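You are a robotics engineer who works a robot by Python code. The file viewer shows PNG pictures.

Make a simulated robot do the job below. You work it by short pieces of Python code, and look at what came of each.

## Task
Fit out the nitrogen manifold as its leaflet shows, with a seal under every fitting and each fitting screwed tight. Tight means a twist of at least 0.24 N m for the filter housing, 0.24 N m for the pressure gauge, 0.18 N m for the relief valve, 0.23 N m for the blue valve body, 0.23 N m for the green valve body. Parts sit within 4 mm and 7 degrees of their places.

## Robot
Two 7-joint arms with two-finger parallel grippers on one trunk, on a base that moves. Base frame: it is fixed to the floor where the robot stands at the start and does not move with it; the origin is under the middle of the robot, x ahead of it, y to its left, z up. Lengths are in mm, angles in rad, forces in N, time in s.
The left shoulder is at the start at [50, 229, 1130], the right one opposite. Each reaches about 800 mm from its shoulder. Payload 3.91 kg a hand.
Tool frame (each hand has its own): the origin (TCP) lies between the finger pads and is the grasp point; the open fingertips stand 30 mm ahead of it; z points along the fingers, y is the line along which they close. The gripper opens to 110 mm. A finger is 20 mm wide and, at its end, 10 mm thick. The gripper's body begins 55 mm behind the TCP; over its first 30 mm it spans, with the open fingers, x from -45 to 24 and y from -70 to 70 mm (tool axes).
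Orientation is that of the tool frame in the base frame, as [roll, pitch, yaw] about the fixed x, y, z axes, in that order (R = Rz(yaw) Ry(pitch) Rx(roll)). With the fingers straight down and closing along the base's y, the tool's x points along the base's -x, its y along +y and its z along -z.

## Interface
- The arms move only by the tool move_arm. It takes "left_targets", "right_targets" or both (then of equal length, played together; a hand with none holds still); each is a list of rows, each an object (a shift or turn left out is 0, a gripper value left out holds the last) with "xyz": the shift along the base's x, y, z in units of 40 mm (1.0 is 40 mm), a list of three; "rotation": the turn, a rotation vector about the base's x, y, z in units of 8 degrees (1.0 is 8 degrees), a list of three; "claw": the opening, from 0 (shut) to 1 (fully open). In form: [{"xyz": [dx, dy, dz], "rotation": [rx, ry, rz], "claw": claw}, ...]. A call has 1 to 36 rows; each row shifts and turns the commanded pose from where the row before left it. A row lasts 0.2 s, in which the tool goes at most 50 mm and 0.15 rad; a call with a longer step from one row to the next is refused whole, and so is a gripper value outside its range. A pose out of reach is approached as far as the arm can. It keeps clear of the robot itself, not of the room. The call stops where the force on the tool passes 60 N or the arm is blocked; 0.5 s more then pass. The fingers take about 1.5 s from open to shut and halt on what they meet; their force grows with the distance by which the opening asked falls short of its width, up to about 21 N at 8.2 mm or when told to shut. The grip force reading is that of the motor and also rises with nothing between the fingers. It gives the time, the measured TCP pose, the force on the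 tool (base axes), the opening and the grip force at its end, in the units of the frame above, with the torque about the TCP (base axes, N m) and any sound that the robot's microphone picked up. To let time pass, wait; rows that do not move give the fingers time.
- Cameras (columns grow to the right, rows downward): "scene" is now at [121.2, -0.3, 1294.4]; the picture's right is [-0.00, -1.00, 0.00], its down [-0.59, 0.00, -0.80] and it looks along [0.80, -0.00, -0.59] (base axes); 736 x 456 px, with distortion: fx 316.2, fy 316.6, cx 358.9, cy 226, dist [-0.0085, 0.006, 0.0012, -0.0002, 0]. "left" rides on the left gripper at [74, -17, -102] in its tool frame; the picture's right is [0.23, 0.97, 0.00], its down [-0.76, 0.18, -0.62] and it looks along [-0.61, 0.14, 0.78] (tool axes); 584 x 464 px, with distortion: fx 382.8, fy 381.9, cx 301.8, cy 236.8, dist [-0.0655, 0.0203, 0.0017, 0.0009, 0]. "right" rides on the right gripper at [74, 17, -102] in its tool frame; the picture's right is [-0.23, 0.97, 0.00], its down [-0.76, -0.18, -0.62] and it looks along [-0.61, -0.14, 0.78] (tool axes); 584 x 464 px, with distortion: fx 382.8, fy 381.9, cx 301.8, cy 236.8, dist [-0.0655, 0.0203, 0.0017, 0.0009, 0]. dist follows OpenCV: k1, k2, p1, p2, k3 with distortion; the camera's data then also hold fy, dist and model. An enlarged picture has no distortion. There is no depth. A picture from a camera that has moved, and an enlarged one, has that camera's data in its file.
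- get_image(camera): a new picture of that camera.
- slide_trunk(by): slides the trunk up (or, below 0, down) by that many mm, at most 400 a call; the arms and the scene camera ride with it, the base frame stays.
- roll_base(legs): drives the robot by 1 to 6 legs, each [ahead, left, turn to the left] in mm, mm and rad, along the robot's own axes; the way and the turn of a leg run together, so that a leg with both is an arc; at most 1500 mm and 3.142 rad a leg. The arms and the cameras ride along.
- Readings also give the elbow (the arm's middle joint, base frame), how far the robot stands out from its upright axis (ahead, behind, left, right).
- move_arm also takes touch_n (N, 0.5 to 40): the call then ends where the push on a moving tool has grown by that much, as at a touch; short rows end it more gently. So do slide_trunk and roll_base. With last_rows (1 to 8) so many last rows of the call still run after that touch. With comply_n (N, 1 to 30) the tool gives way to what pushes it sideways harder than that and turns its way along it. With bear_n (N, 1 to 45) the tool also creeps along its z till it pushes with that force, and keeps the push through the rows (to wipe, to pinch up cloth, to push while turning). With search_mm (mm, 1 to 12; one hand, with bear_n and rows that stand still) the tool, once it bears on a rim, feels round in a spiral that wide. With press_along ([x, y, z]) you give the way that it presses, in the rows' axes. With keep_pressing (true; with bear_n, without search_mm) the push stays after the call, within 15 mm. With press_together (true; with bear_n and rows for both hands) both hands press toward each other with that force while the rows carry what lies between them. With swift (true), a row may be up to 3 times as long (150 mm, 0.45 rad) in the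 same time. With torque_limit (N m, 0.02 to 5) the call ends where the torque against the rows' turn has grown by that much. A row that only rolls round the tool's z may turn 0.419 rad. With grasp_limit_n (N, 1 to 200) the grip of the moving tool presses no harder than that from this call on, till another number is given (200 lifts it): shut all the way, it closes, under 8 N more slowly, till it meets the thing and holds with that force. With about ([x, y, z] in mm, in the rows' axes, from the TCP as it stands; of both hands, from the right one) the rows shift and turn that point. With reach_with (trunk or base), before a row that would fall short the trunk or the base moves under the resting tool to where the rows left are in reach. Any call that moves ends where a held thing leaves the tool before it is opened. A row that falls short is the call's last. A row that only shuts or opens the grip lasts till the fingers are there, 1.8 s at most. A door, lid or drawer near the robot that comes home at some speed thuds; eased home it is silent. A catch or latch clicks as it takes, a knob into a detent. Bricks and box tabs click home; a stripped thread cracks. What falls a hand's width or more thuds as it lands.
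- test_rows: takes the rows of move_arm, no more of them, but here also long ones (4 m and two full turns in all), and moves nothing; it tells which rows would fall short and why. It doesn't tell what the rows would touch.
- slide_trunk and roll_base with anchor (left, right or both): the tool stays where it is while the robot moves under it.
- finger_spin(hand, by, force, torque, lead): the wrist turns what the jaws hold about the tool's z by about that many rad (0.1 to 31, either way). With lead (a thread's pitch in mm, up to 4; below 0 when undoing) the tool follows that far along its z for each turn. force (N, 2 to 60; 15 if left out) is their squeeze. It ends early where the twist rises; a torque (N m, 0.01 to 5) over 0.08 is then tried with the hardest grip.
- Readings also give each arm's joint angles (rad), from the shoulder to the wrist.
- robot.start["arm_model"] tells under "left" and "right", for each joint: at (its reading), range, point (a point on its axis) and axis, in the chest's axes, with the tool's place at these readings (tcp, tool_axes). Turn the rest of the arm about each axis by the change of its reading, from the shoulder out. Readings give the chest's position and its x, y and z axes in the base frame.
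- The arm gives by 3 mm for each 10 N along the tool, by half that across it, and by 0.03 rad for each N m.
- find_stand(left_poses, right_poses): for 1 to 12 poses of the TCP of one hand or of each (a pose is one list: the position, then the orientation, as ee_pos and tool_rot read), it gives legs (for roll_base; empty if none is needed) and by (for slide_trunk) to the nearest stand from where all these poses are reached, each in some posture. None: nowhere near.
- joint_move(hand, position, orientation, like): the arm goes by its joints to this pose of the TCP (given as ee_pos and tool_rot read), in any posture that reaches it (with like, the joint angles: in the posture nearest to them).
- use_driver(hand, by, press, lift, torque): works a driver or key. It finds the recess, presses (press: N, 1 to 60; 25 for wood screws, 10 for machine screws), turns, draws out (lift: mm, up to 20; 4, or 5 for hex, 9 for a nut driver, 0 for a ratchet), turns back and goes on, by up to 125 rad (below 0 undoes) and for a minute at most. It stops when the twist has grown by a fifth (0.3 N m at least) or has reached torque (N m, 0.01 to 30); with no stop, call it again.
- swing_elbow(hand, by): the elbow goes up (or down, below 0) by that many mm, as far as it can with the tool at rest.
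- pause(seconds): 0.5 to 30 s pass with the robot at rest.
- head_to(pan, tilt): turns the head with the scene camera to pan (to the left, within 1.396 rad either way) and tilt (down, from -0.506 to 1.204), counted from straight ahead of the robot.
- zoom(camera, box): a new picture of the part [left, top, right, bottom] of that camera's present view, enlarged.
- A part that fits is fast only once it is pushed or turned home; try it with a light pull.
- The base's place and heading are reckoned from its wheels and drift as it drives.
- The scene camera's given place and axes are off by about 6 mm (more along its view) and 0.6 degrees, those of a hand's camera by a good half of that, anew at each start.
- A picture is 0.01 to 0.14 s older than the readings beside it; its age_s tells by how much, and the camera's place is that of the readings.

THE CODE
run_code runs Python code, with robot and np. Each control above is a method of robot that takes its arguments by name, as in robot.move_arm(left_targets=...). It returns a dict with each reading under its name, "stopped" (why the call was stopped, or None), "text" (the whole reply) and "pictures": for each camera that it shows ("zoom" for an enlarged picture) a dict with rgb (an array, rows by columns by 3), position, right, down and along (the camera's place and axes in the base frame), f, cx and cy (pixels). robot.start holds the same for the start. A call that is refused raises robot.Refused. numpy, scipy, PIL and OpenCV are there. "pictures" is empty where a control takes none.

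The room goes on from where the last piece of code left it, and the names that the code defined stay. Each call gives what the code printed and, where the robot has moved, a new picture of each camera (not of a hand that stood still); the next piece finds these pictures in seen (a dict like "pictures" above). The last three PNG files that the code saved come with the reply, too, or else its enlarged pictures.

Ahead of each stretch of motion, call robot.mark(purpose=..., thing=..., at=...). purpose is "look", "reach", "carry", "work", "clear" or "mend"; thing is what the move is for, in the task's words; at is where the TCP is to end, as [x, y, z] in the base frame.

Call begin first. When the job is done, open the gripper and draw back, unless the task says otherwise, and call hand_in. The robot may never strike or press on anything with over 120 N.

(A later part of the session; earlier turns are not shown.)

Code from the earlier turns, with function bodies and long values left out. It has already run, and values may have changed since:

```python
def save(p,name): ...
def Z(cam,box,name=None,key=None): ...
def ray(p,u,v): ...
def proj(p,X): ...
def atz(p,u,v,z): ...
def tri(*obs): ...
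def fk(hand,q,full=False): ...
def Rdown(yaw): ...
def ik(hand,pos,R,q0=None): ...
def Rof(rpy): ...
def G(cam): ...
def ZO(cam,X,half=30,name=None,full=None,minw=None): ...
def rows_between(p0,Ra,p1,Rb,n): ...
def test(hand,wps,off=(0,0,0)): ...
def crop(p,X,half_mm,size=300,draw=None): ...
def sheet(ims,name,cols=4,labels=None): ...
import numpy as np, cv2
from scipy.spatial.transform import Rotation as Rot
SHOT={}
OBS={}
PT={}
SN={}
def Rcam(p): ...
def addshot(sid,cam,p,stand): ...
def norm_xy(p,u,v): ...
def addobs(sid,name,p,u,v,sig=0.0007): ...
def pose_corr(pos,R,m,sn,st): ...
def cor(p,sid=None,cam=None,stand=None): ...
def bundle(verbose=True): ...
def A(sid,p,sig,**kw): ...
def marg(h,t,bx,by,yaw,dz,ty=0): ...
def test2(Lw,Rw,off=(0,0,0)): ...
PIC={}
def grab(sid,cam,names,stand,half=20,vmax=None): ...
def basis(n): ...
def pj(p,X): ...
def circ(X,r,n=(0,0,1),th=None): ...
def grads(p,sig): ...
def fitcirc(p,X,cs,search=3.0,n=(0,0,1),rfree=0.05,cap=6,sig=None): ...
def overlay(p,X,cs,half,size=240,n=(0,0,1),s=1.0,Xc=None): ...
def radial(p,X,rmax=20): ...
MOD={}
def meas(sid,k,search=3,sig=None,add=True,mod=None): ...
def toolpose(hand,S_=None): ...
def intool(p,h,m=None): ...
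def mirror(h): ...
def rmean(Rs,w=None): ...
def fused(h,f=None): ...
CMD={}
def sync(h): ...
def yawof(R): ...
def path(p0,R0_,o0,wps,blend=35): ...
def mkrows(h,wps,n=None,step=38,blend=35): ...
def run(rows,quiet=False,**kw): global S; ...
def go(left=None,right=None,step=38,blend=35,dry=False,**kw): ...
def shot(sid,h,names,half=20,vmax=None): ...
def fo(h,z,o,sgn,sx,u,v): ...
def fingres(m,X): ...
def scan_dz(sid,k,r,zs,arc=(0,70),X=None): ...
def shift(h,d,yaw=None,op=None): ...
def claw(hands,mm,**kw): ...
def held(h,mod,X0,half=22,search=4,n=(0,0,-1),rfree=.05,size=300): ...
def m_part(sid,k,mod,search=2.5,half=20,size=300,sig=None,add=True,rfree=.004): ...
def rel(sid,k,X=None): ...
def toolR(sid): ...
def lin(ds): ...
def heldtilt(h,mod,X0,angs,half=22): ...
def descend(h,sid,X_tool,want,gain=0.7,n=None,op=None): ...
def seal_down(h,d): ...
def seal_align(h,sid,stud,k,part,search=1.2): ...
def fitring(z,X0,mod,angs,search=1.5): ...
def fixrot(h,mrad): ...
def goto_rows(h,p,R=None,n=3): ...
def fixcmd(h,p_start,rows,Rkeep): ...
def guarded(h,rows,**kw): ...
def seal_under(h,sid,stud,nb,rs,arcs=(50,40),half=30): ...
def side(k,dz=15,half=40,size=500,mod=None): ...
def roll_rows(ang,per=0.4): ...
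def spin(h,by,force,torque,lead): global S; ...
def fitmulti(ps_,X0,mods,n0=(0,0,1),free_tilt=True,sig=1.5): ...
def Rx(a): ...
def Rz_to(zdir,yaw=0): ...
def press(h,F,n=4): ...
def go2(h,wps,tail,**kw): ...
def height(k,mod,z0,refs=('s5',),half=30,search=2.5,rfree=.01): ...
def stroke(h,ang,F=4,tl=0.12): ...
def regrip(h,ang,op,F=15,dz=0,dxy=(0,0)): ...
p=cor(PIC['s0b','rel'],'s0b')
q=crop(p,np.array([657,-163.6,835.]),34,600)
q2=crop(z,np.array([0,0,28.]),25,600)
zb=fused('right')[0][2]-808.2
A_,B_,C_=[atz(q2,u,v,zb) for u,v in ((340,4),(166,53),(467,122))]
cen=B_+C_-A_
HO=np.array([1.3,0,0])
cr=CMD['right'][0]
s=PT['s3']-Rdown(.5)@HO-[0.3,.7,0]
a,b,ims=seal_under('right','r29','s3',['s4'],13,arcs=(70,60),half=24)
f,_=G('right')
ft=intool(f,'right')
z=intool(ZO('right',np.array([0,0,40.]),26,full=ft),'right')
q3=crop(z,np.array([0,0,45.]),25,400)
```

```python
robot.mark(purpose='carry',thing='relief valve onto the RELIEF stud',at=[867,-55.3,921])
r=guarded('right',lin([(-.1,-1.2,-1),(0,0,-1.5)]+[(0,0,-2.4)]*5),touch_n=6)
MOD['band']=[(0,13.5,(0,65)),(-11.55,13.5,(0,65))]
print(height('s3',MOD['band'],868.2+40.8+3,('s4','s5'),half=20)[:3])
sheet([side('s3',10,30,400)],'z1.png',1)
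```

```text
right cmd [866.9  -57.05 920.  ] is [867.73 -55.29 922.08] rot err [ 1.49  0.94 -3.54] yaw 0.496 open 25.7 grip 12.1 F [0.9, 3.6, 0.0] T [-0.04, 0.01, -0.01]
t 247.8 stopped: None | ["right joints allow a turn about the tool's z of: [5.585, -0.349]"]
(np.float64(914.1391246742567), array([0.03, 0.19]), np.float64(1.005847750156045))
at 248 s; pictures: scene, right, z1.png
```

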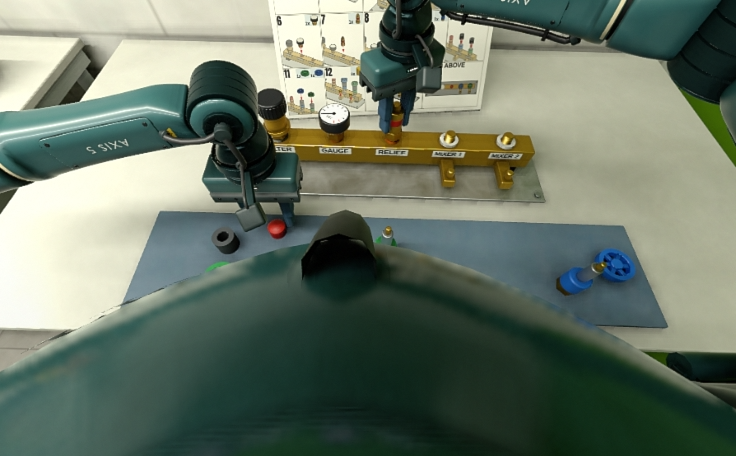

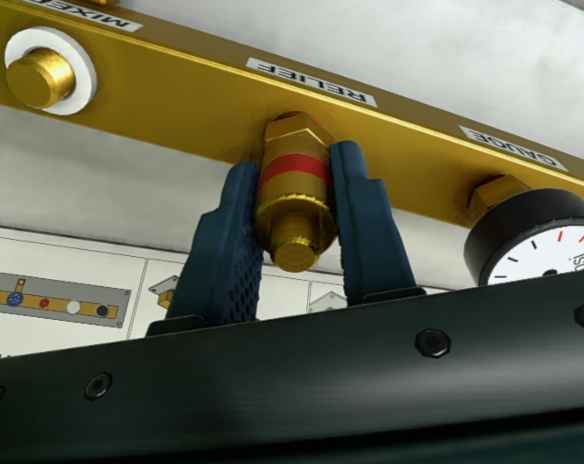

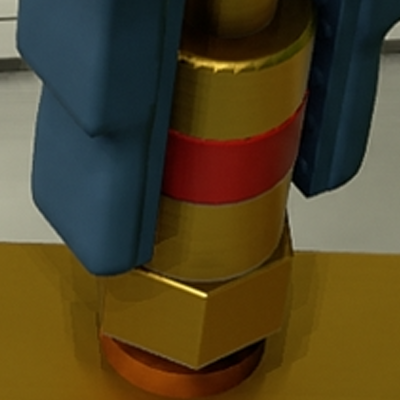

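```python
robot.mark(purpose='work',thing='relief valve',at=[866,-56,921])
p0,Ra=CMD['right']; ab=Ra@np.array([1.1,0,0]); ang=5.4
rows=[{'xyz':[.1/40,.55/40,0]}]+roll_rows(ang,.39)
try:
    r=run({'right':rows},bear_n=4,torque_limit=0.12,about=ab.tolist())
    if not r['stopped']:
        Rz=Rot.from_euler('z',-ang).as_matrix(); c=p0+[.1,.55,0]+ab; AX=c.copy()
        CMD['right']=(np.r_[(c-Rz@ab)[:2],CMD['right'][0][2]-1.2],Rz@Ra)
    print(height('s3',MOD['band'],912.8,('s4','s5'),half=20)[:3]); sheet([side('s3',10,30,400)],'z1.png',1)
except robot.Refused as e: print(e)
```

```text
right cmd [867.  -56.5 920. ] is [865.67 -54.85 919.53] rot err [ 0.32  1.9  -7.39] yaw 1.376 open 25.7 grip 12.5 F [-2.8, 0.5, 2.7] T [0.0, -0.01, 0.01]
t 251.5 stopped: None | ["right joints allow a turn about the tool's z of: [0.175, -5.76]"]
(np.float64(914.3546954122316), array([-0.16, -1.02]), np.float64(0.999536625156538))
at 252 s; pictures: scene, right, z1.png
```

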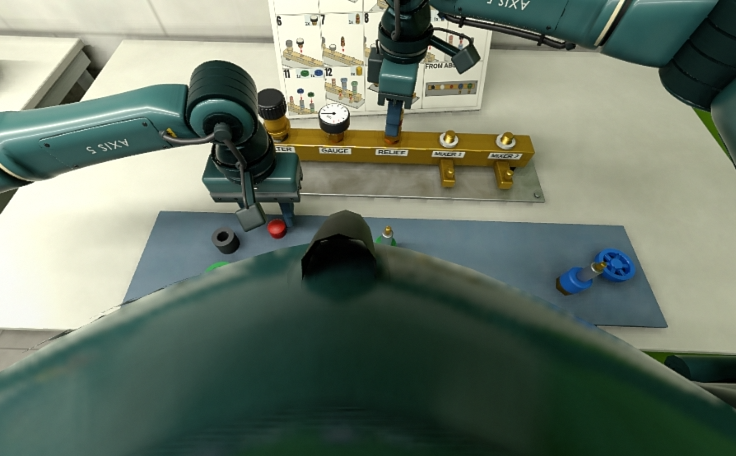

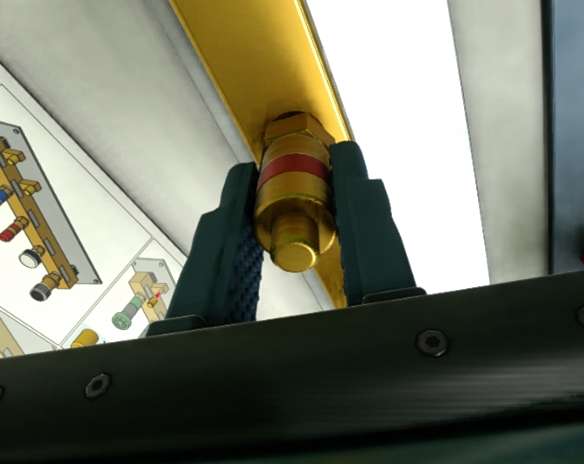

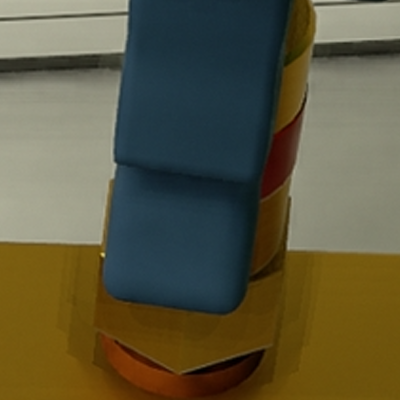

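```python
robot.mark(purpose='work',thing='relief valve',at=[866,-56,920])
dxy=(AX+[-.2,0,0]-CMD['right'][0])[:2]; print(dxy)
r=regrip('right',5.4,38,dz=1.2,dxy=tuple(dxy))
z,dd,s,im=height('s3',MOD['band'],912.8,('s4','s5'),half=20); print(z,dd,s)
f,_=G('right'); ft=intool(f,'right'); zz=intool(ZO('right',np.array([0,0,25.]),26,full=ft),'right'); zt=fused('right')[0][2]-z
X,s,sc=fitcirc(zz,[0,0,zt],MOD['band'],2,n=(0,0,-1),rfree=.01); print('band in tool',atz(zz,*pj(zz,X),zt))
sheet([im,side('s3',10,30,400)],'z1.png',2)
```

```text
[-0.41 -1.08]
right cmd [865.84 -57.03 919.53] is [866.65 -56.13 920.44] rot err [1.89 0.78 0.15] yaw 0.5 open 25.7 grip 12.8 F [0.0, 1.0, -0.3] T [0.02, 0.01, 0.01]
t 256.6 stopped: None | ["right joints allow a turn about the tool's z of: [5.585, -0.349]"]
912.98156367122 [0.05 0.32] 1.0062728800956944
band in tool [-0.24 -0.19  7.46]
at 257 s; pictures: scene, right, z1.png
```

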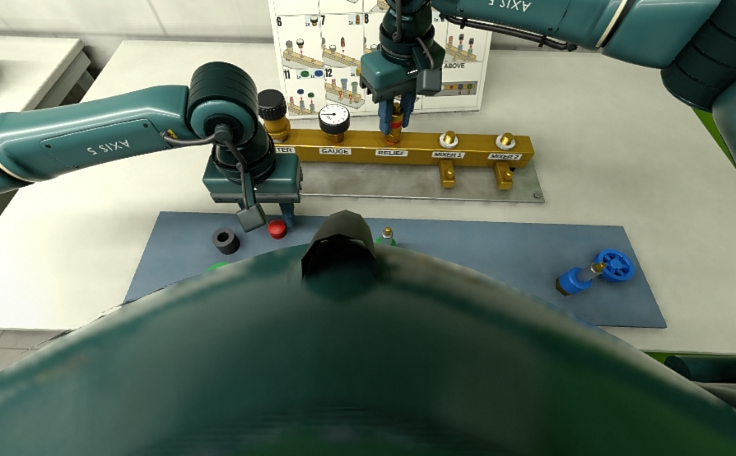

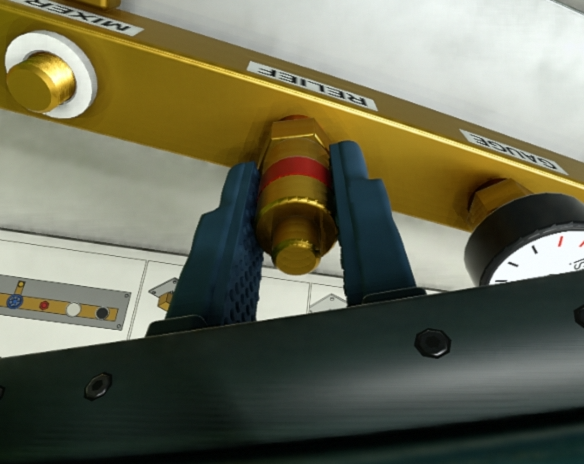

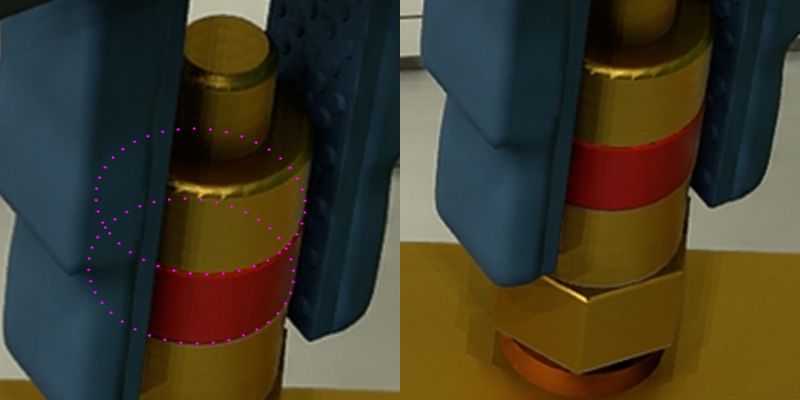

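```python
robot.mark(purpose='work',thing='relief valve',at=[866,-56,918])
r=stroke('right',5.4,tl=.1)
if not r['stopped']:
    r=regrip('right',5.4,38,dz=1.2)
    print(height('s3',MOD['band'],911.7,('s4','s5'),half=20)[:3])
    r=stroke('right',5.2,tl=.1)
sheet([side('s3',10,30,400)],'z1.png',1)
```

```text
right cmd [865.84 -57.03 919.53] is [865.93 -56.1  919.2 ] rot err [-0.32 -0.62 -5.34] yaw 1.378 open 25.7 grip 12.2 F [0.3, 2.2, 4.3] T [-0.01, 0.04, 0.02]
t 260.2 stopped: None | ["right joints allow a turn about the tool's z of: [0.175, -5.76]"]
right cmd [865.84 -57.03 919.2 ] is [866.35 -56.37 917.63] rot err [ 3.25  1.49 -4.18] yaw 0.496 open 25.7 grip 12.7 F [-0.5, 2.8, 0.6] T [-0.04, 0.0, 0.06]
t 265.2 stopped: None | ["right joints allow a turn about the tool's z of: [5.585, -0.349]"]
(np.float64(911.6582307012957), array([0.06, 0.42]), np.float64(1.004057331930115))
right cmd [865.84 -57.03 919.2 ] is [865.84 -56.05 915.03] rot err [-0.64 -0.18 -2.31] yaw 1.581 open 25.7 grip 12.6 F [-1.0, 3.3, 2.1] T [-0.02, 0.07, 0.01]
t 268.7 stopped: None | ["right joints allow a turn about the tool's z of: [0.349, -5.585]"]
at 269 s; pictures: scene, right, z1.png
```

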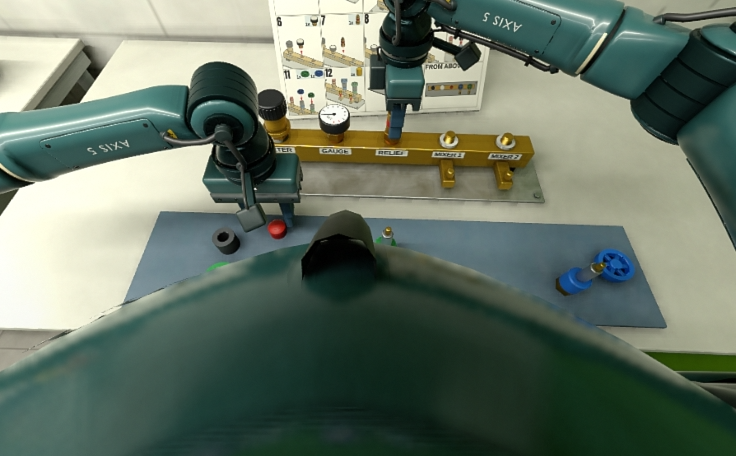

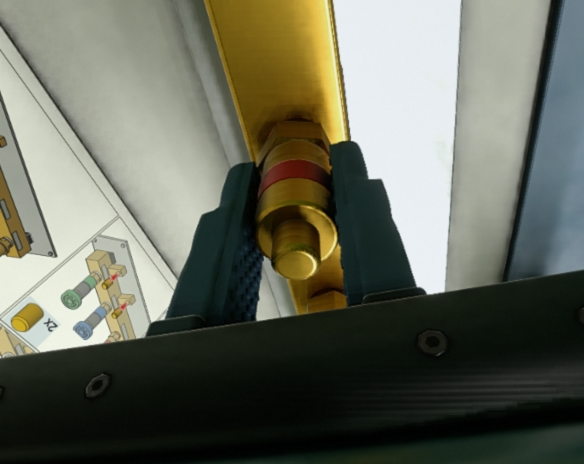

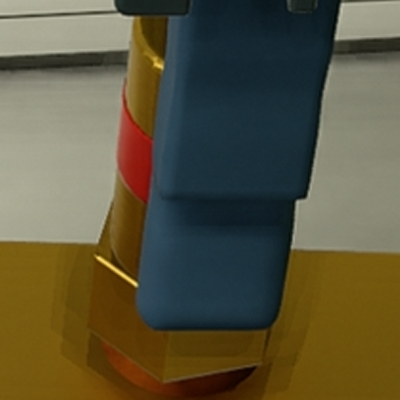

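```python
robot.mark(purpose='work',thing='relief valve',at=[866,-56,918])
r=run({'right':[{'claw':36/110},{'xyz':[0,.5/40,5.0/40]}]+roll_rows(-3.2,.4)})
r=spin('right',7,20,0.25,1.5)
z,dd,s,im=height('s3',MOD['band'],909.8,('s4','s5'),half=20); print(z,dd,s); sheet([im,side('s3',10,30,400)],'z1.png',2)
```

```text
right cmd [865.84 -56.53 918.83] is [865.76 -56.99 918.38] rot err [-2.57 -3.6  -0.3 ] yaw -1.5 open 36.0 grip 0.1 F [0.2, 0.0, -0.3] T [0.0, 0.02, -0.02]
t 271.3 stopped: None | ["right joints allow a turn about the tool's z of: [3.491, -2.269]"]
['t: 285.7', 'fingers rolled: 2.461', 'strokes: 3', 'stopped: the twist at the wrist rose to the torque asked for']
right [865.71 -56.14 918.69] yaw 2.4954764175022808 tilt [   -0.77     0.67 -1000.  ] open 40.0 F [-0.2, 0.1, 0.3] T [-0.04, -0.02, 0.01] q [1.426, 0.349, -1.449, 1.417, -1.714, 1.62, 1.696]
909.9397234454009 [-0.04 -0.27] 1.0010556249018605
at 286 s; pictures: scene, right, z1.png
```

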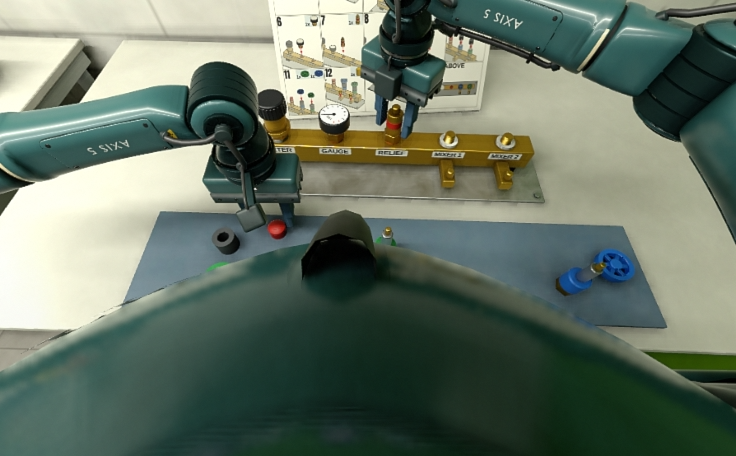

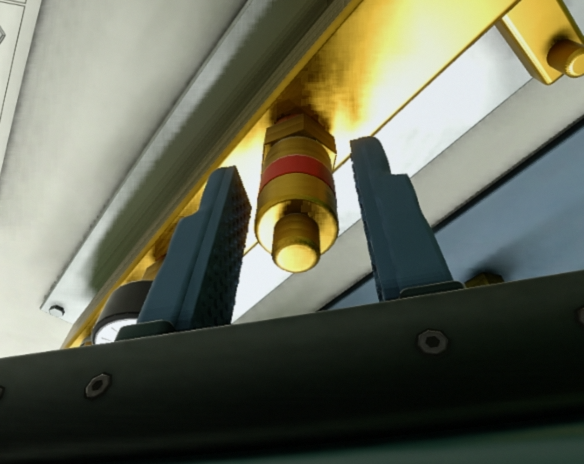

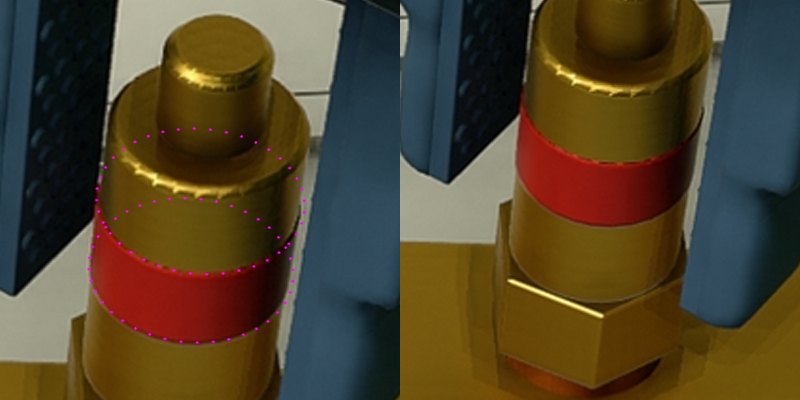

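```python
def both(rows,**kw):
    n=max(len(v) for v in rows.values()); rows={h:v+[{'xyz':[0,0,0]}]*(n-len(v)) for h,v in rows.items()}
    t=robot.test_rows(**{h+'_targets':v for h,v in rows.items()})['text']; assert 'every row is in reach' in t,t
    return run(rows,**kw)
def rowsfor(h,wps,step=38,blend=25): return mkrows(h,wps,mkrows(h,wps,None,step,blend),step,blend)
robot.mark(purpose='reach',thing='red cap and blue valve body',at=[708.5,137,840.5])
cr=CMD['right'][0]; y0=yawof(CMD['right'][1])-2*np.pi; g=PT['bv']; c=PT['red']
rr=rowsfor('right',[(cr[0],cr[1],978,y0,42),(790,-170,985,-2.2,48),(700,-265,970,-.5,48),(g[0]+32,g[1]+17,945,.5,48),(g[0]+2,g[1]+1,893,.5,48)],step=43); print(len(rr))
ll=goto_rows('left',[c[0],c[1]+.3,840],Rdown(0),4)+[{'claw':0}]
r=both({'left':ll,'right':rr},grasp_limit_n=13)
Xs,X,s,im,z=held('left',MOD['red'],[0,0,fused('left')[0][2]-c[2]],half=22,size=400,rfree=.02,search=2); print(Xs,X,s)
shot('r30','right',['bv','bw'],half=24); PT['bvb']=PT['bv']-[0,0,65]; shot('r30','right',['bvb'],half=26)
sheet([im,overlay(cor(PIC['r30','bv'],'r30'),PT['bv'],[(-1,4),(-15,8)],22,400,Xc=PT['bv']-[0,0,8]),overlay(cor(PIC['r30','bvb'],'r30'),PT['bv'],[(-49,16),(-72,16)],26,400,Xc=PT['bvb'])],'z1.png',3)
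```

```text
34
left cmd [708.44 137.38 840.  ] is [709.83 135.68 839.32] rot err [0.26 2.11 1.7 ] yaw 0.002 open 27.1 grip 12.6 F [-0.3, 0.6, 0.5] T [0.01, 0.02, 0.02]
right cmd [ 614.67 -312.04  893.  ] is [ 612.48 -310.12  891.68] rot err [-0.95 -2.44  3.07] yaw 0.503 open 47.5 grip 0.0 F [-0.6, -0.2, -0.3] T [-0.02, -0.02, 0.0]
t 292.9 stopped: None | ["left joints allow a turn about the tool's z of: [1.222, -4.887]", "right joints allow a turn about the tool's z of: [5.76, -0.175]"]
[ 2.24 -0.42 11.82] [ 0.76 -0.1  14.15] 1.0204850969901962
at 293 s; pictures: scene, right, left, z1.png
```

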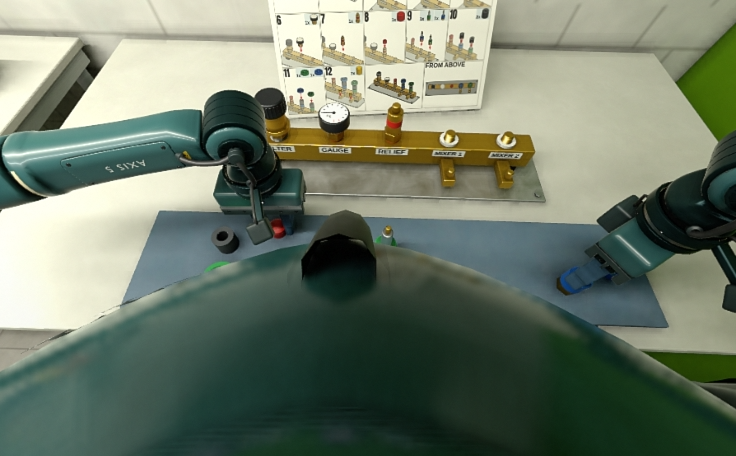

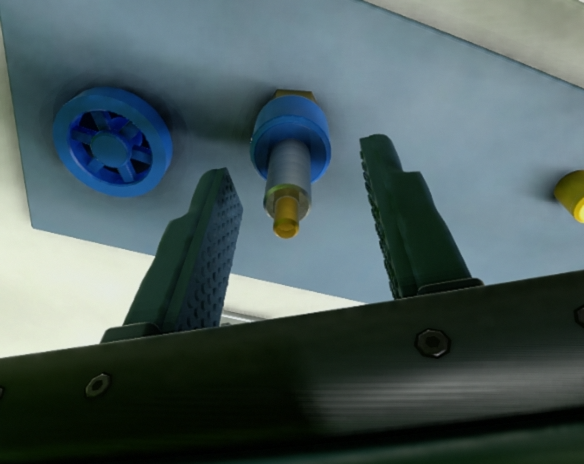

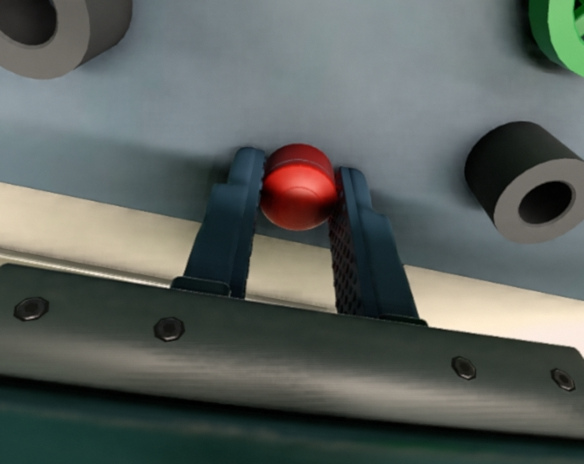

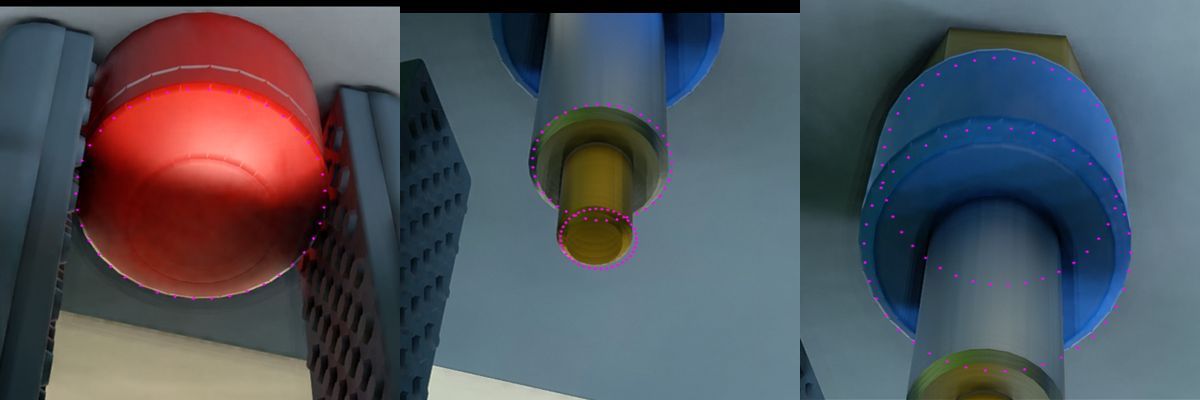

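```python
CMD['left']=(CMD['left'][0]+[.7,-.8,0],CMD['left'][1])
robot.mark(purpose='carry',thing='red cap to the relief valve',at=[867,-56,970])
cl=CMD['left'][0]; s=PT['s3']+[1,0,0]
r=go2('left',[(cl[0],cl[1]-3,915,0),(790,20,995,0),(s[0],s[1],1000,0),(s[0],s[1],978,0)],[3,2,1.5,1])
PT['R']=np.array([*PT['s3'][:2],909.94]); MOD['R']=MOD['band']
shot('l31','left',['R','s4'],half=24)
ims=[m_part('l31','s4',MOD['s4'],search=2.5,size=400,half=16)] if ('l31','s4') in PIC else []; bundle(False)
p=cor(PIC['l31','R'],'l31'); m=[(0,13.5,(0,80)),(-11.55,13.5,(0,80))]; X,s_,sc=fitcirc(p,PT['R'],m,1.5,rfree=.01); X=atz(p,*pj(p,X),PT['R'][2]); ims.append(overlay(p,X,m,26,400))
print(rel('l31','R',X),rel('l31','R',PT['R']),SN['l31'][:3])
Xs,X,s,im,z=held('left',[(0,13.65),(-17.4,13.65,(0,70))],[1,0,13.7],half=22,size=400,rfree=.02,search=1.5); print(Xs,X,s)
sheet(ims+[im,side('R',20,30,400)],'z1.png',2)
```

```text
left cmd [867.1  -55.75 970.5 ] is [867.78 -55.17 972.02] rot err [0.56 2.18 1.38] yaw 0.001 open 27.1 grip 12.5 F [0.1, 0.6, 0.0] T [0.02, 0.0, 0.0]
t 296.3 stopped: None | ["left joints allow a turn about the tool's z of: [0.873, -5.061]"]
[ 1.58 -0.53 62.27] [ 1.74 -0.28 62.27] [ 0.16 -0.27  0.17]
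[ 1.97 -0.13 13.01] [ 1.35  0.   13.98] 1.0084190139740328
at 296 s; pictures: scene, left, z1.png
```

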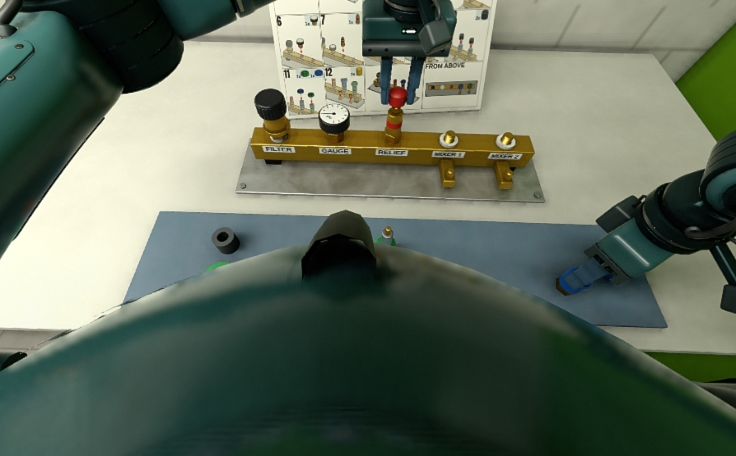

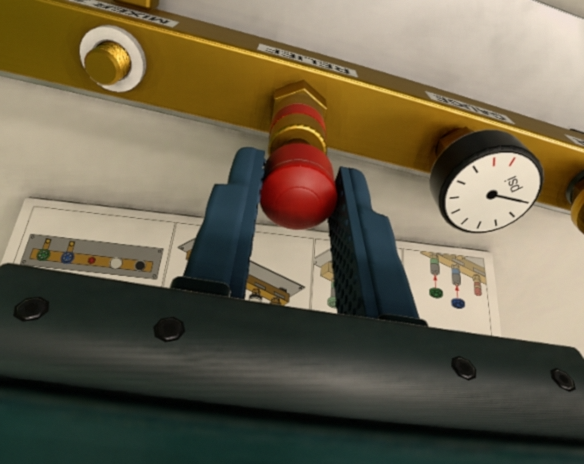

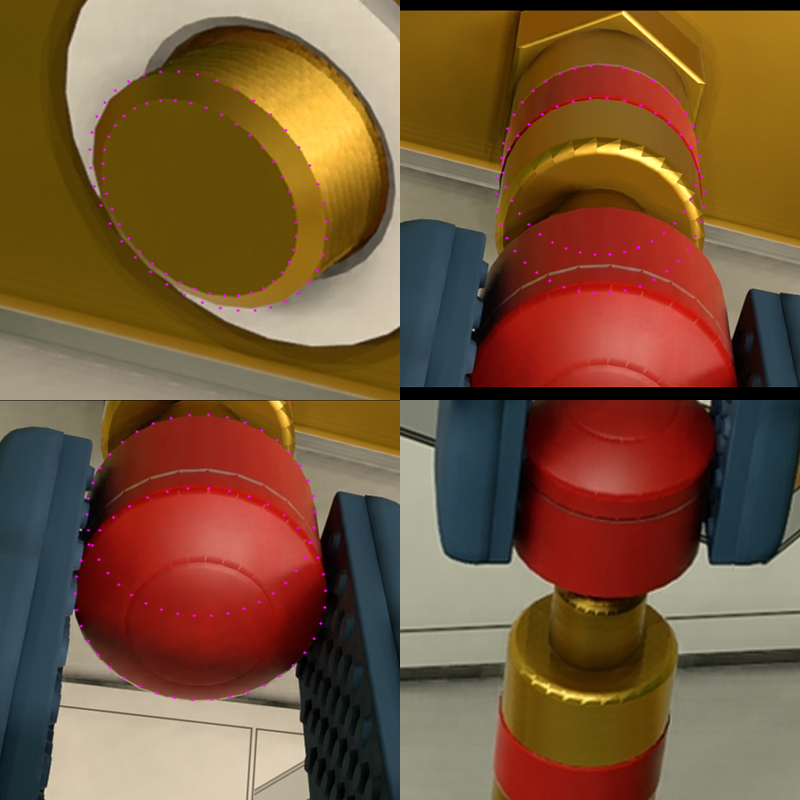

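```python
robot.mark(purpose='carry',thing='red cap onto the relief valve',at=[867.2,-55.8,952.5])
r=guarded('left',lin([(0,-.2,-3)]+[(0,0,-3)]*6),touch_n=8)
sheet([side('R',18,30,400)],'z1.png',1)
```

```text
left cmd [867.1  -55.95 949.5 ] is [867.2  -55.2  953.69] rot err [-2.57 -0.4   2.24] yaw 0.002 open 27.1 grip 12.1 F [2.0, -2.7, 8.3] T [0.02, 0.05, 0.02]
t 297.9 stopped: None | ["left joints allow a turn about the tool's z of: [0.873, -5.061]", 'heard: snap']
at 298 s; pictures: scene, left, z1.png
```

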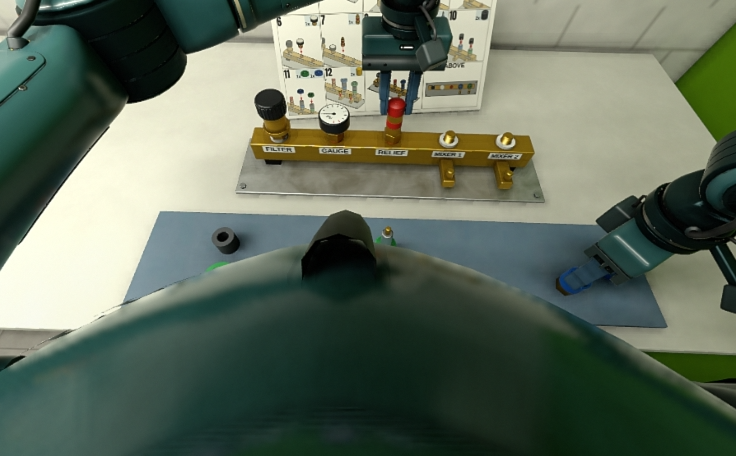

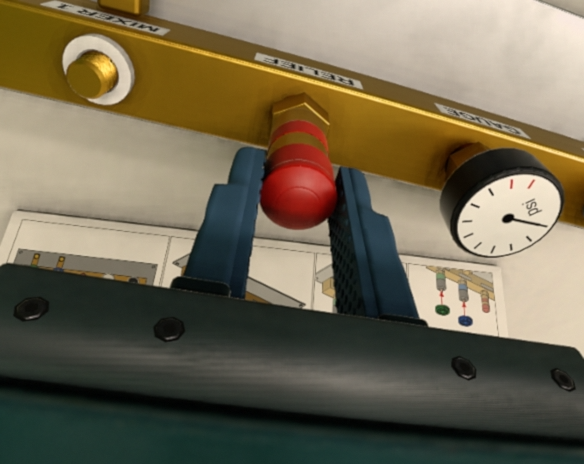

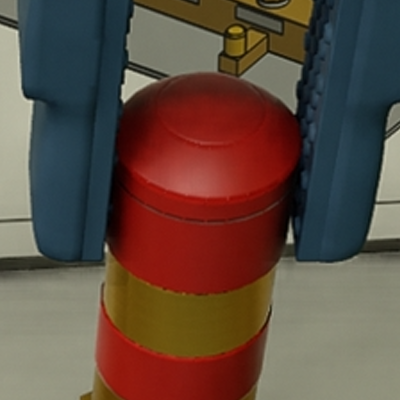

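```python
MOD['vb']=[(-72,16.6,(0,75)),(-49.5,16.6,(90,40)),(-49.5,16.6,(-90,40))]
shot('r32','right',['bvb','bw'],half=26); m_part('r32','bw',MOD['bw']); bundle(False)
p=cor(PIC['r32','bvb'],'r32'); X,s_,sc=fitcirc(p,PT['bv'],MOD['vb'],1.5,rfree=.02); X=atz(p,*pj(p,X),PT['bv'][2]); im=overlay(p,X,MOD['vb'],28,400,Xc=PT['bvb'],s=s_); t=rel('r32','bvb',X); print(X,s_,t,PT['bv'],fused('right')[0],CMD['right'][0])
robot.mark(purpose='clear',thing='red cap',at=[700,390,1010])
r=claw(['left'],40,quiet=True)
robot.mark(purpose='reach',thing='blue valve body',at=[612.5,-313,857])
cl=CMD['left'][0]; d=toolR('r32')@(t*[1,1,0]); pr=CMD['right'][0]+d*.85; pr[2]=858
r=both({'left':rowsfor('left',[(cl[0],cl[1],1005,0,40),(780,150,1020,0,60),(700,390,1010,0,70)]),'right':goto_rows('right',pr,Rdown(.5),4)+[{'claw':0}]},grasp_limit_n=15)
f,_=G('right'); ft=intool(f,'right'); z=intool(ZO('right',np.array([0,0,28.]),28,full=ft),'right'); zt=fused('right')[0][2]-PT['bv'][2]
X,s_,sc=fitcirc(z,[0,0,zt],[(-72,16.6,(0,60))],2,n=(0,0,-1),rfree=.01); print('valve axis in tool',atz(z,*pj(z,X),zt),s_)
q2=crop(z,np.array([0,0,32.]),26,600); save(q2,'z2.png'); sheet([im],'z1.png',1)
```

```text
[ 612.48 -314.1   896.1 ] 0.9769159842382514 [ 2.68 -2.43 -3.37] [ 612.75 -313.16  896.1 ] [ 613.75 -311.39  893.  ] [ 614.67 -312.04  893.  ]
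left cmd [ 700.  390. 1010.] is [ 698.9   391.62 1011.37] rot err [-3.12  1.37 -1.96] yaw -0.002 open 69.3 grip 0.1 F [-0.2, 0.2, 0.0] T [-0.04, 0.02, 0.01]
right cmd [ 613.67 -314.95  858.  ] is [ 613.06 -314.68  856.61] rot err [-0.11 -3.    2.94] yaw 0.503 open 32.6 grip 12.4 F [-0.2, 0.9, -0.5] T [-0.02, 0.01, -0.03]
t 302.7 stopped: None | ["left joints allow a turn about the tool's z of: [0.349, -5.411]", "right joints allow a turn about the tool's z of: [5.76, -0.175]"]
valve axis in tool [  1.51   0.26 -39.49] 0.9926346127680842
at 303 s; pictures: scene, right, left, z2.png, z1.png
```

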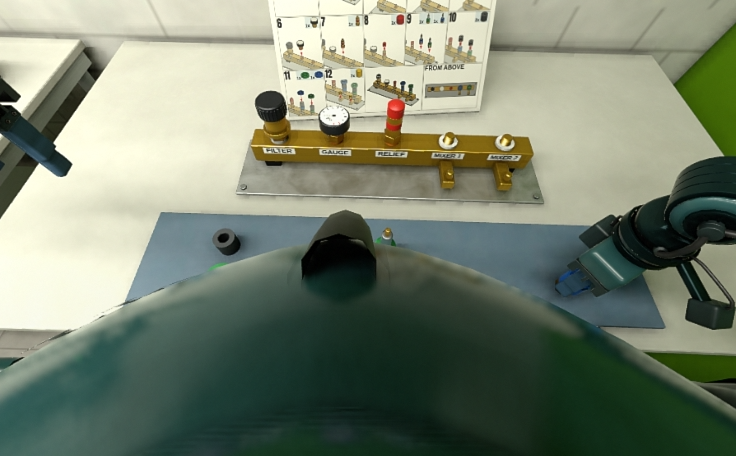

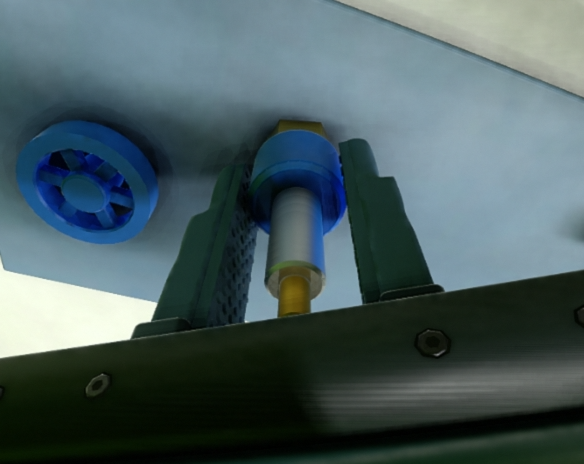

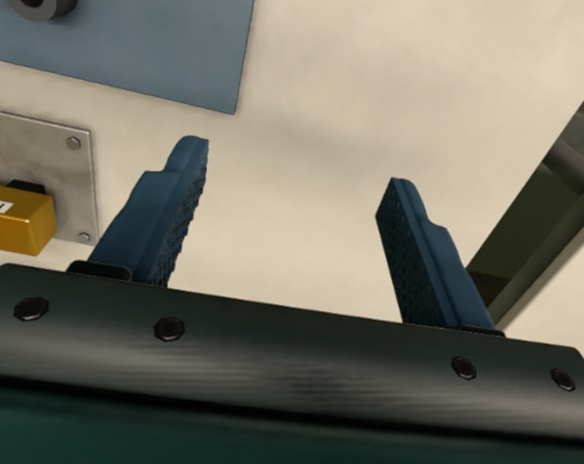

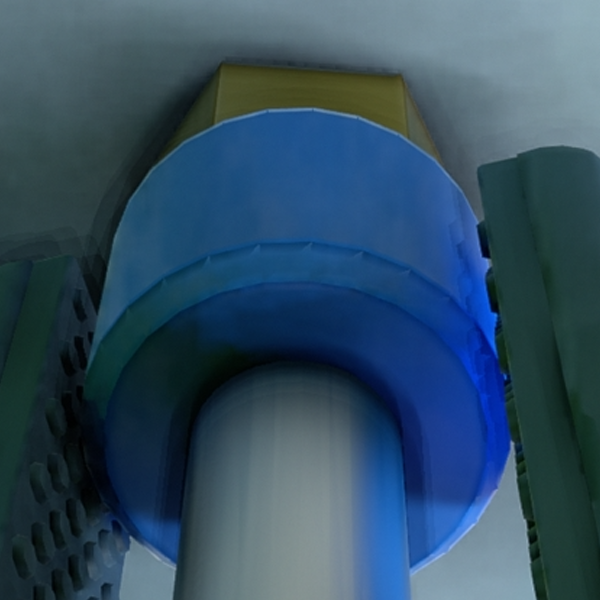

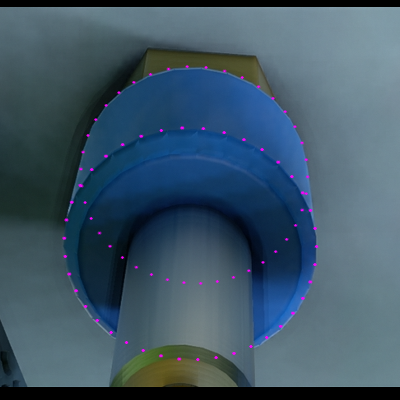

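```python
zb=fused('right')[0][2]-808.2
def hexc(q,a,b,zb):
    A_,B_=atz(q,*a,zb),atz(q,*b,zb); e=B_-A_; L=np.linalg.norm(e); n=np.array([-e[1],e[0],0])/L; n*=-np.sign(n[0]); return (A_+B_)/2+n*L*np.sqrt(3)/2,L,(A_,B_)
cen,L,HC=hexc(q2,(221,63),(403,74),zb); print(zb,cen,L)
HO=np.array([(cen[0]+1.5)/2,0,0])
robot.mark(purpose='carry',thing='blue valve body to the MIXER 1 stud',at=[863,-155.5,933])
cr=CMD['right'][0]; s=PT['s4']-Rdown(.5)@HO-[-.3,.5,0]
r=go2('right',[(cr[0]+6,cr[1]+3,885,.5),(cr[0]+45,cr[1]+25,935,.5),(790,-195,965,.5),(s[0],s[1],968,.5),(s[0],s[1],941.5,.5)],[3,2,1.5,1])
a,b,ims=seal_under('right','r33','s4',['s5'],16,arcs=(65,55),half=26)
f,_=G('right'); ft=intool(f,'right'); z=intool(ZO('right',np.array([0,0,40.]),26,full=ft),'right'); q3=crop(z,np.array([0,0,45.]),25,400)
for X in HC: u,v=pj(q3,X); cv2.circle(q3['rgb'],(int(u),int(v)),2,(255,0,255),-1)
sheet(ims+[q3,side('s4',10,30,400)],'z1.png',2)
```

```text
48.408982416833624 [ 0.03  0.18 48.41] 16.235596098266324
right cmd [ 863.52 -155.85  934.  ] is [ 864.01 -155.34  933.36] rot err [-0.64 -3.08  3.59] yaw 0.504 open 32.6 grip 12.1 F [0.3, -0.5, -1.8] T [-0.01, -0.02, -0.04]
t 306.4 stopped: None | ["right joints allow a turn about the tool's z of: [5.76, -0.175]"]
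seal in tool [ 2.66  0.68 53.16] stud in tool [ 1.95  0.49 53.16] SN [0.25 0.13 0.04]
at 306 s; pictures: scene, right, z1.png
```

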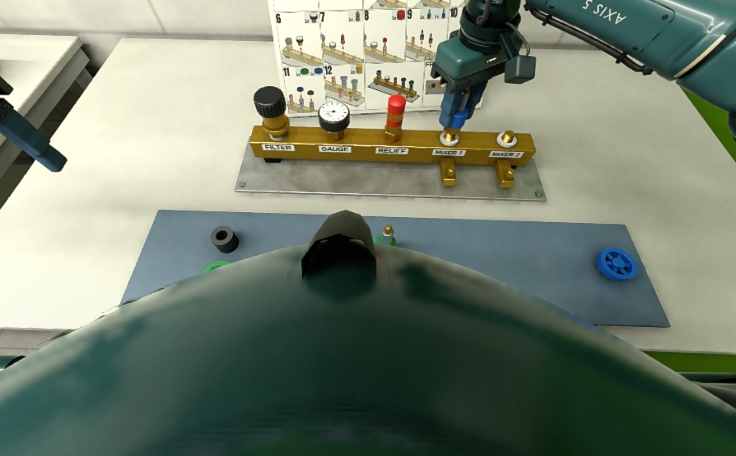

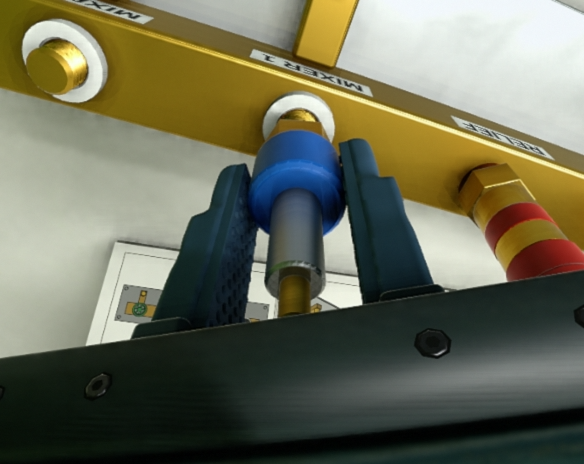

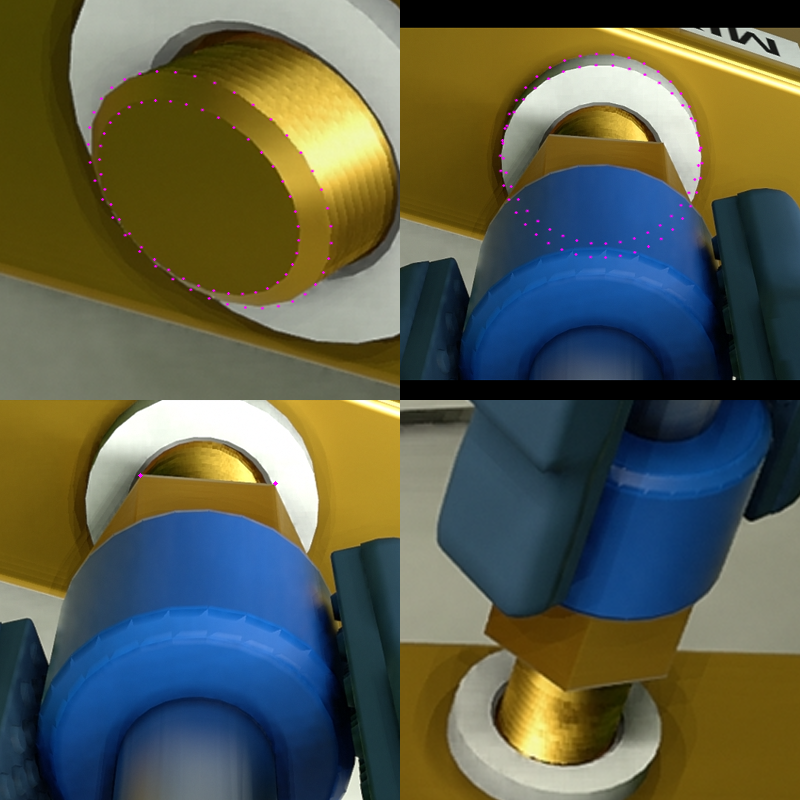

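```python
fs=cor(G('scene')[0],cam='scene'); p=cor(ZO('scene',PT['s4']+[0,0,5],20,full=fs)); q=crop(p,PT['s4']+[0,0,-3],24,700)
pr_=cor(ZO('scene',PT['s5'],15,full=fs)); Xr,_,_=fitcirc(pr_,PT['s5'],MOD['s5'],2.5,rfree=.005); off=(Xr-PT['s5']); print('scene offset',off)
for z_,r_ in ((-12.2,9),):
    for u,v in pj(q,circ(PT['s4']+off+[0,0,z_],r_,th=np.linspace(0,2*np.pi,40))): cv2.circle(q['rgb'],(int(u),int(v)),1,(255,0,255),-1)
pt,Rt=SHOT['r33']['tool']; pt=pt+SN['r33'][:3]; Rt=toolR('r33')
e=HC[0]-cen
for k in range(6):
    X=cen+Rot.from_euler('z',k*np.pi/3).apply(e); u,v=pj(q,pt+Rt@X+off); cv2.circle(q['rgb'],(int(u),int(v)),3,(0,255,255),-1)
save(q,'z1.png')
```

```text
scene offset [-0.15  0.25 -0.09]
at 306 s; pictures: z1.png
```

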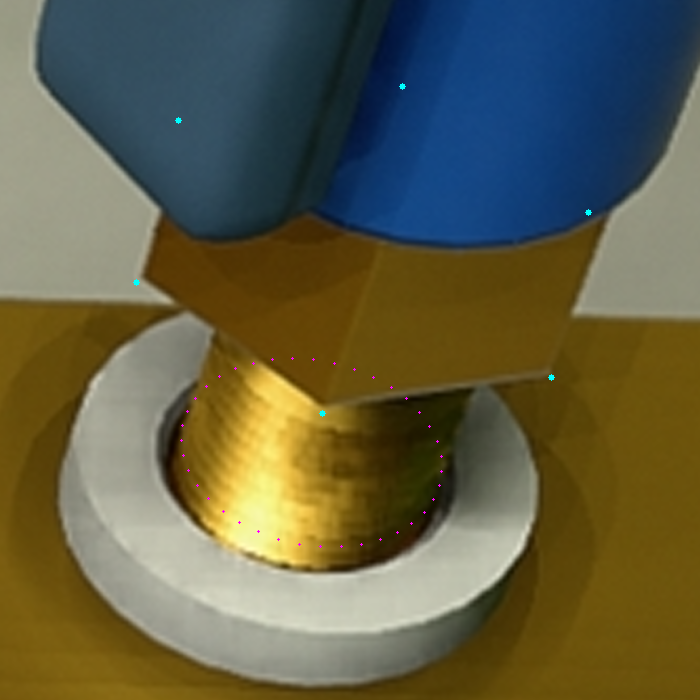

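```python
robot.mark(purpose='carry',thing='blue valve body onto the MIXER 1 stud',at=[862.3,-156,920])
r=guarded('right',lin([(-1.4,-.3,-1),(0,0,-1.5)]+[(0,0,-2.5)]*5),touch_n=6)
MOD['vb2']=[(0,16.5,(0,70))]
z0,dd,s,im=height('s4',MOD['vb2'],fused('right')[0][2]-47.9+16,('s5',),half=22); print(z0,dd,s)
sheet([im,side('s4',10,30,400)],'z1.png',2)
```

```text
right cmd [ 862.12 -156.15  919.  ] is [ 863.   -156.04  919.38] rot err [-2.03 -2.73  2.73] yaw 0.503 open 32.6 grip 12.4 F [-0.5, -2.0, 2.7] T [-0.01, 0.06, 0.04]
t 308.1 stopped: None | ["right joints allow a turn about the tool's z of: [5.76, -0.175]"]
886.421749452918 [-0.06 -0.15] 0.99506683323686
at 308 s; pictures: scene, right, z1.png
```

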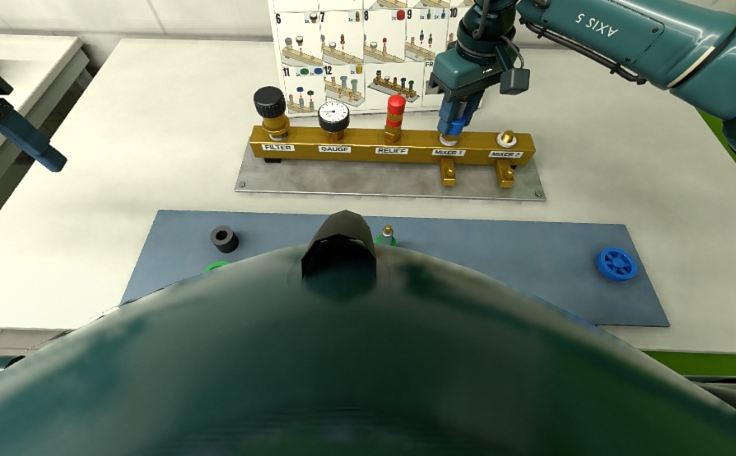

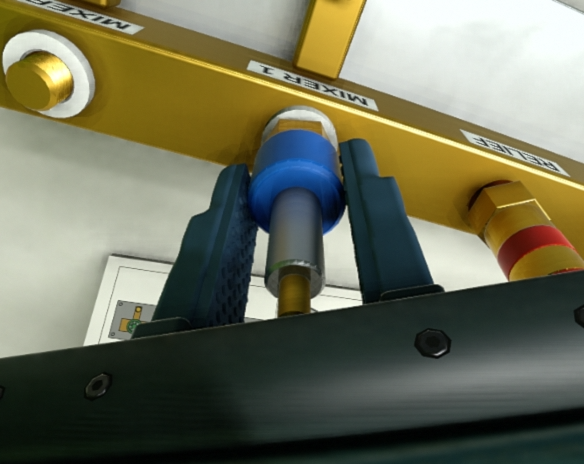

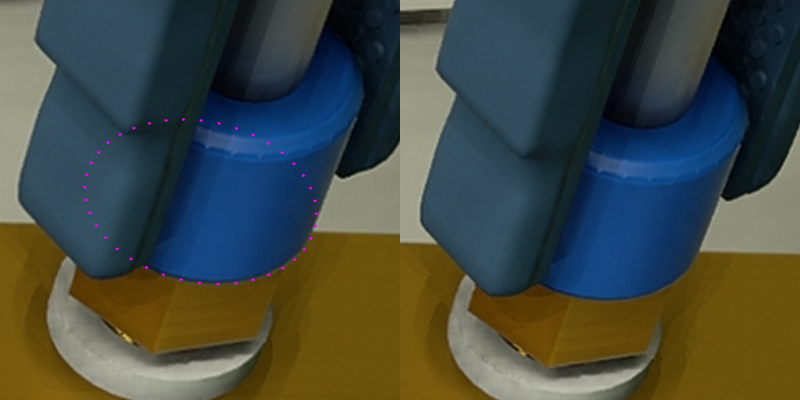

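```python
def screw3(k,mod,z0,refs,op,angs=(5.5,5.5,5.4),half=22,dz=2.2):
    zs=[z0]
    for i,a in enumerate(angs):
        r=stroke('right',a,tl=.12)
        if r['stopped']: return False
        if i<len(angs)-1:
            F=np.array(r['right_wrist_force'])[:2]
            r=regrip('right',a,op,dz=dz,dxy=tuple(np.clip(F*.08,-.4,.4)))
            z,dd,s,im=height(k,mod,zs[-1]-1.3,refs,half=half,search=1.2); zs.append(z); print('height',round(z,2),dd)
            if zs[-2]-z<.7: print('not sinking'); return False
    return True
robot.mark(purpose='work',thing='blue valve body',at=[862.3,-156,916])
ok=screw3('s4',MOD['vb2'],z0,('s5',),44); print(ok)
sheet([side('s4',10,30,400)],'z1.png',1)
```

```text
right cmd [ 862.12 -156.15  919.  ] is [ 862.7  -155.44  918.14] rot err [ 3.9  -3.21 -3.99] yaw 1.279 open 32.6 grip 12.3 F [0.7, -2.0, -1.3] T [0.02, -0.05, -0.01]
t 311.6 stopped: None | ["right joints allow a turn about the tool's z of: [0.349, -5.76]"]
right cmd [ 862.17 -156.31  919.14] is [ 863.33 -155.32  919.83] rot err [-1.45 -1.23  2.36] yaw 0.502 open 31.9 grip 12.1 F [1.3, -2.5, 0.5] T [-0.02, -0.1, 0.02]
t 316.7 stopped: None | ["right joints allow a turn about the tool's z of: [5.76, -0.175]"]
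height 885.19 [-0.01 -0.02]
right cmd [ 862.17 -156.31  919.14] is [ 863.39 -155.73  918.29] rot err [2.01 1.2  1.77] yaw 1.285 open 31.9 grip 12.3 F [-0.4, -2.4, 3.2] T [0.02, 0.06, 0.08]
t 320.3 stopped: None | ["right joints allow a turn about the tool's z of: [0.349, -5.76]"]
right cmd [ 862.14 -156.51  919.29] is [ 863.18 -155.17  920.1 ] rot err [-2.43  0.6   2.5 ] yaw 0.502 open 32.3 grip 12.6 F [0.4, -1.6, -0.3] T [0.05, 0.0, 0.03]
t 325.3 stopped: None | ["right joints allow a turn about the tool's z of: [5.76, -0.175]"]
height 883.94 [-0.04 -0.11]
right cmd [ 862.14 -156.51  919.29] is [ 861.95 -155.42  918.85] rot err [-0.21 -0.74  2.69] yaw 1.386 open 32.1 grip 11.9 F [-2.5, -2.3, 2.1] T [0.0, 0.02, 0.01]
t 328.9 stopped: None | ["right joints allow a turn about the tool's z of: [0.349, -5.585]"]
True
at 329 s; pictures: scene, right, z1.png
```

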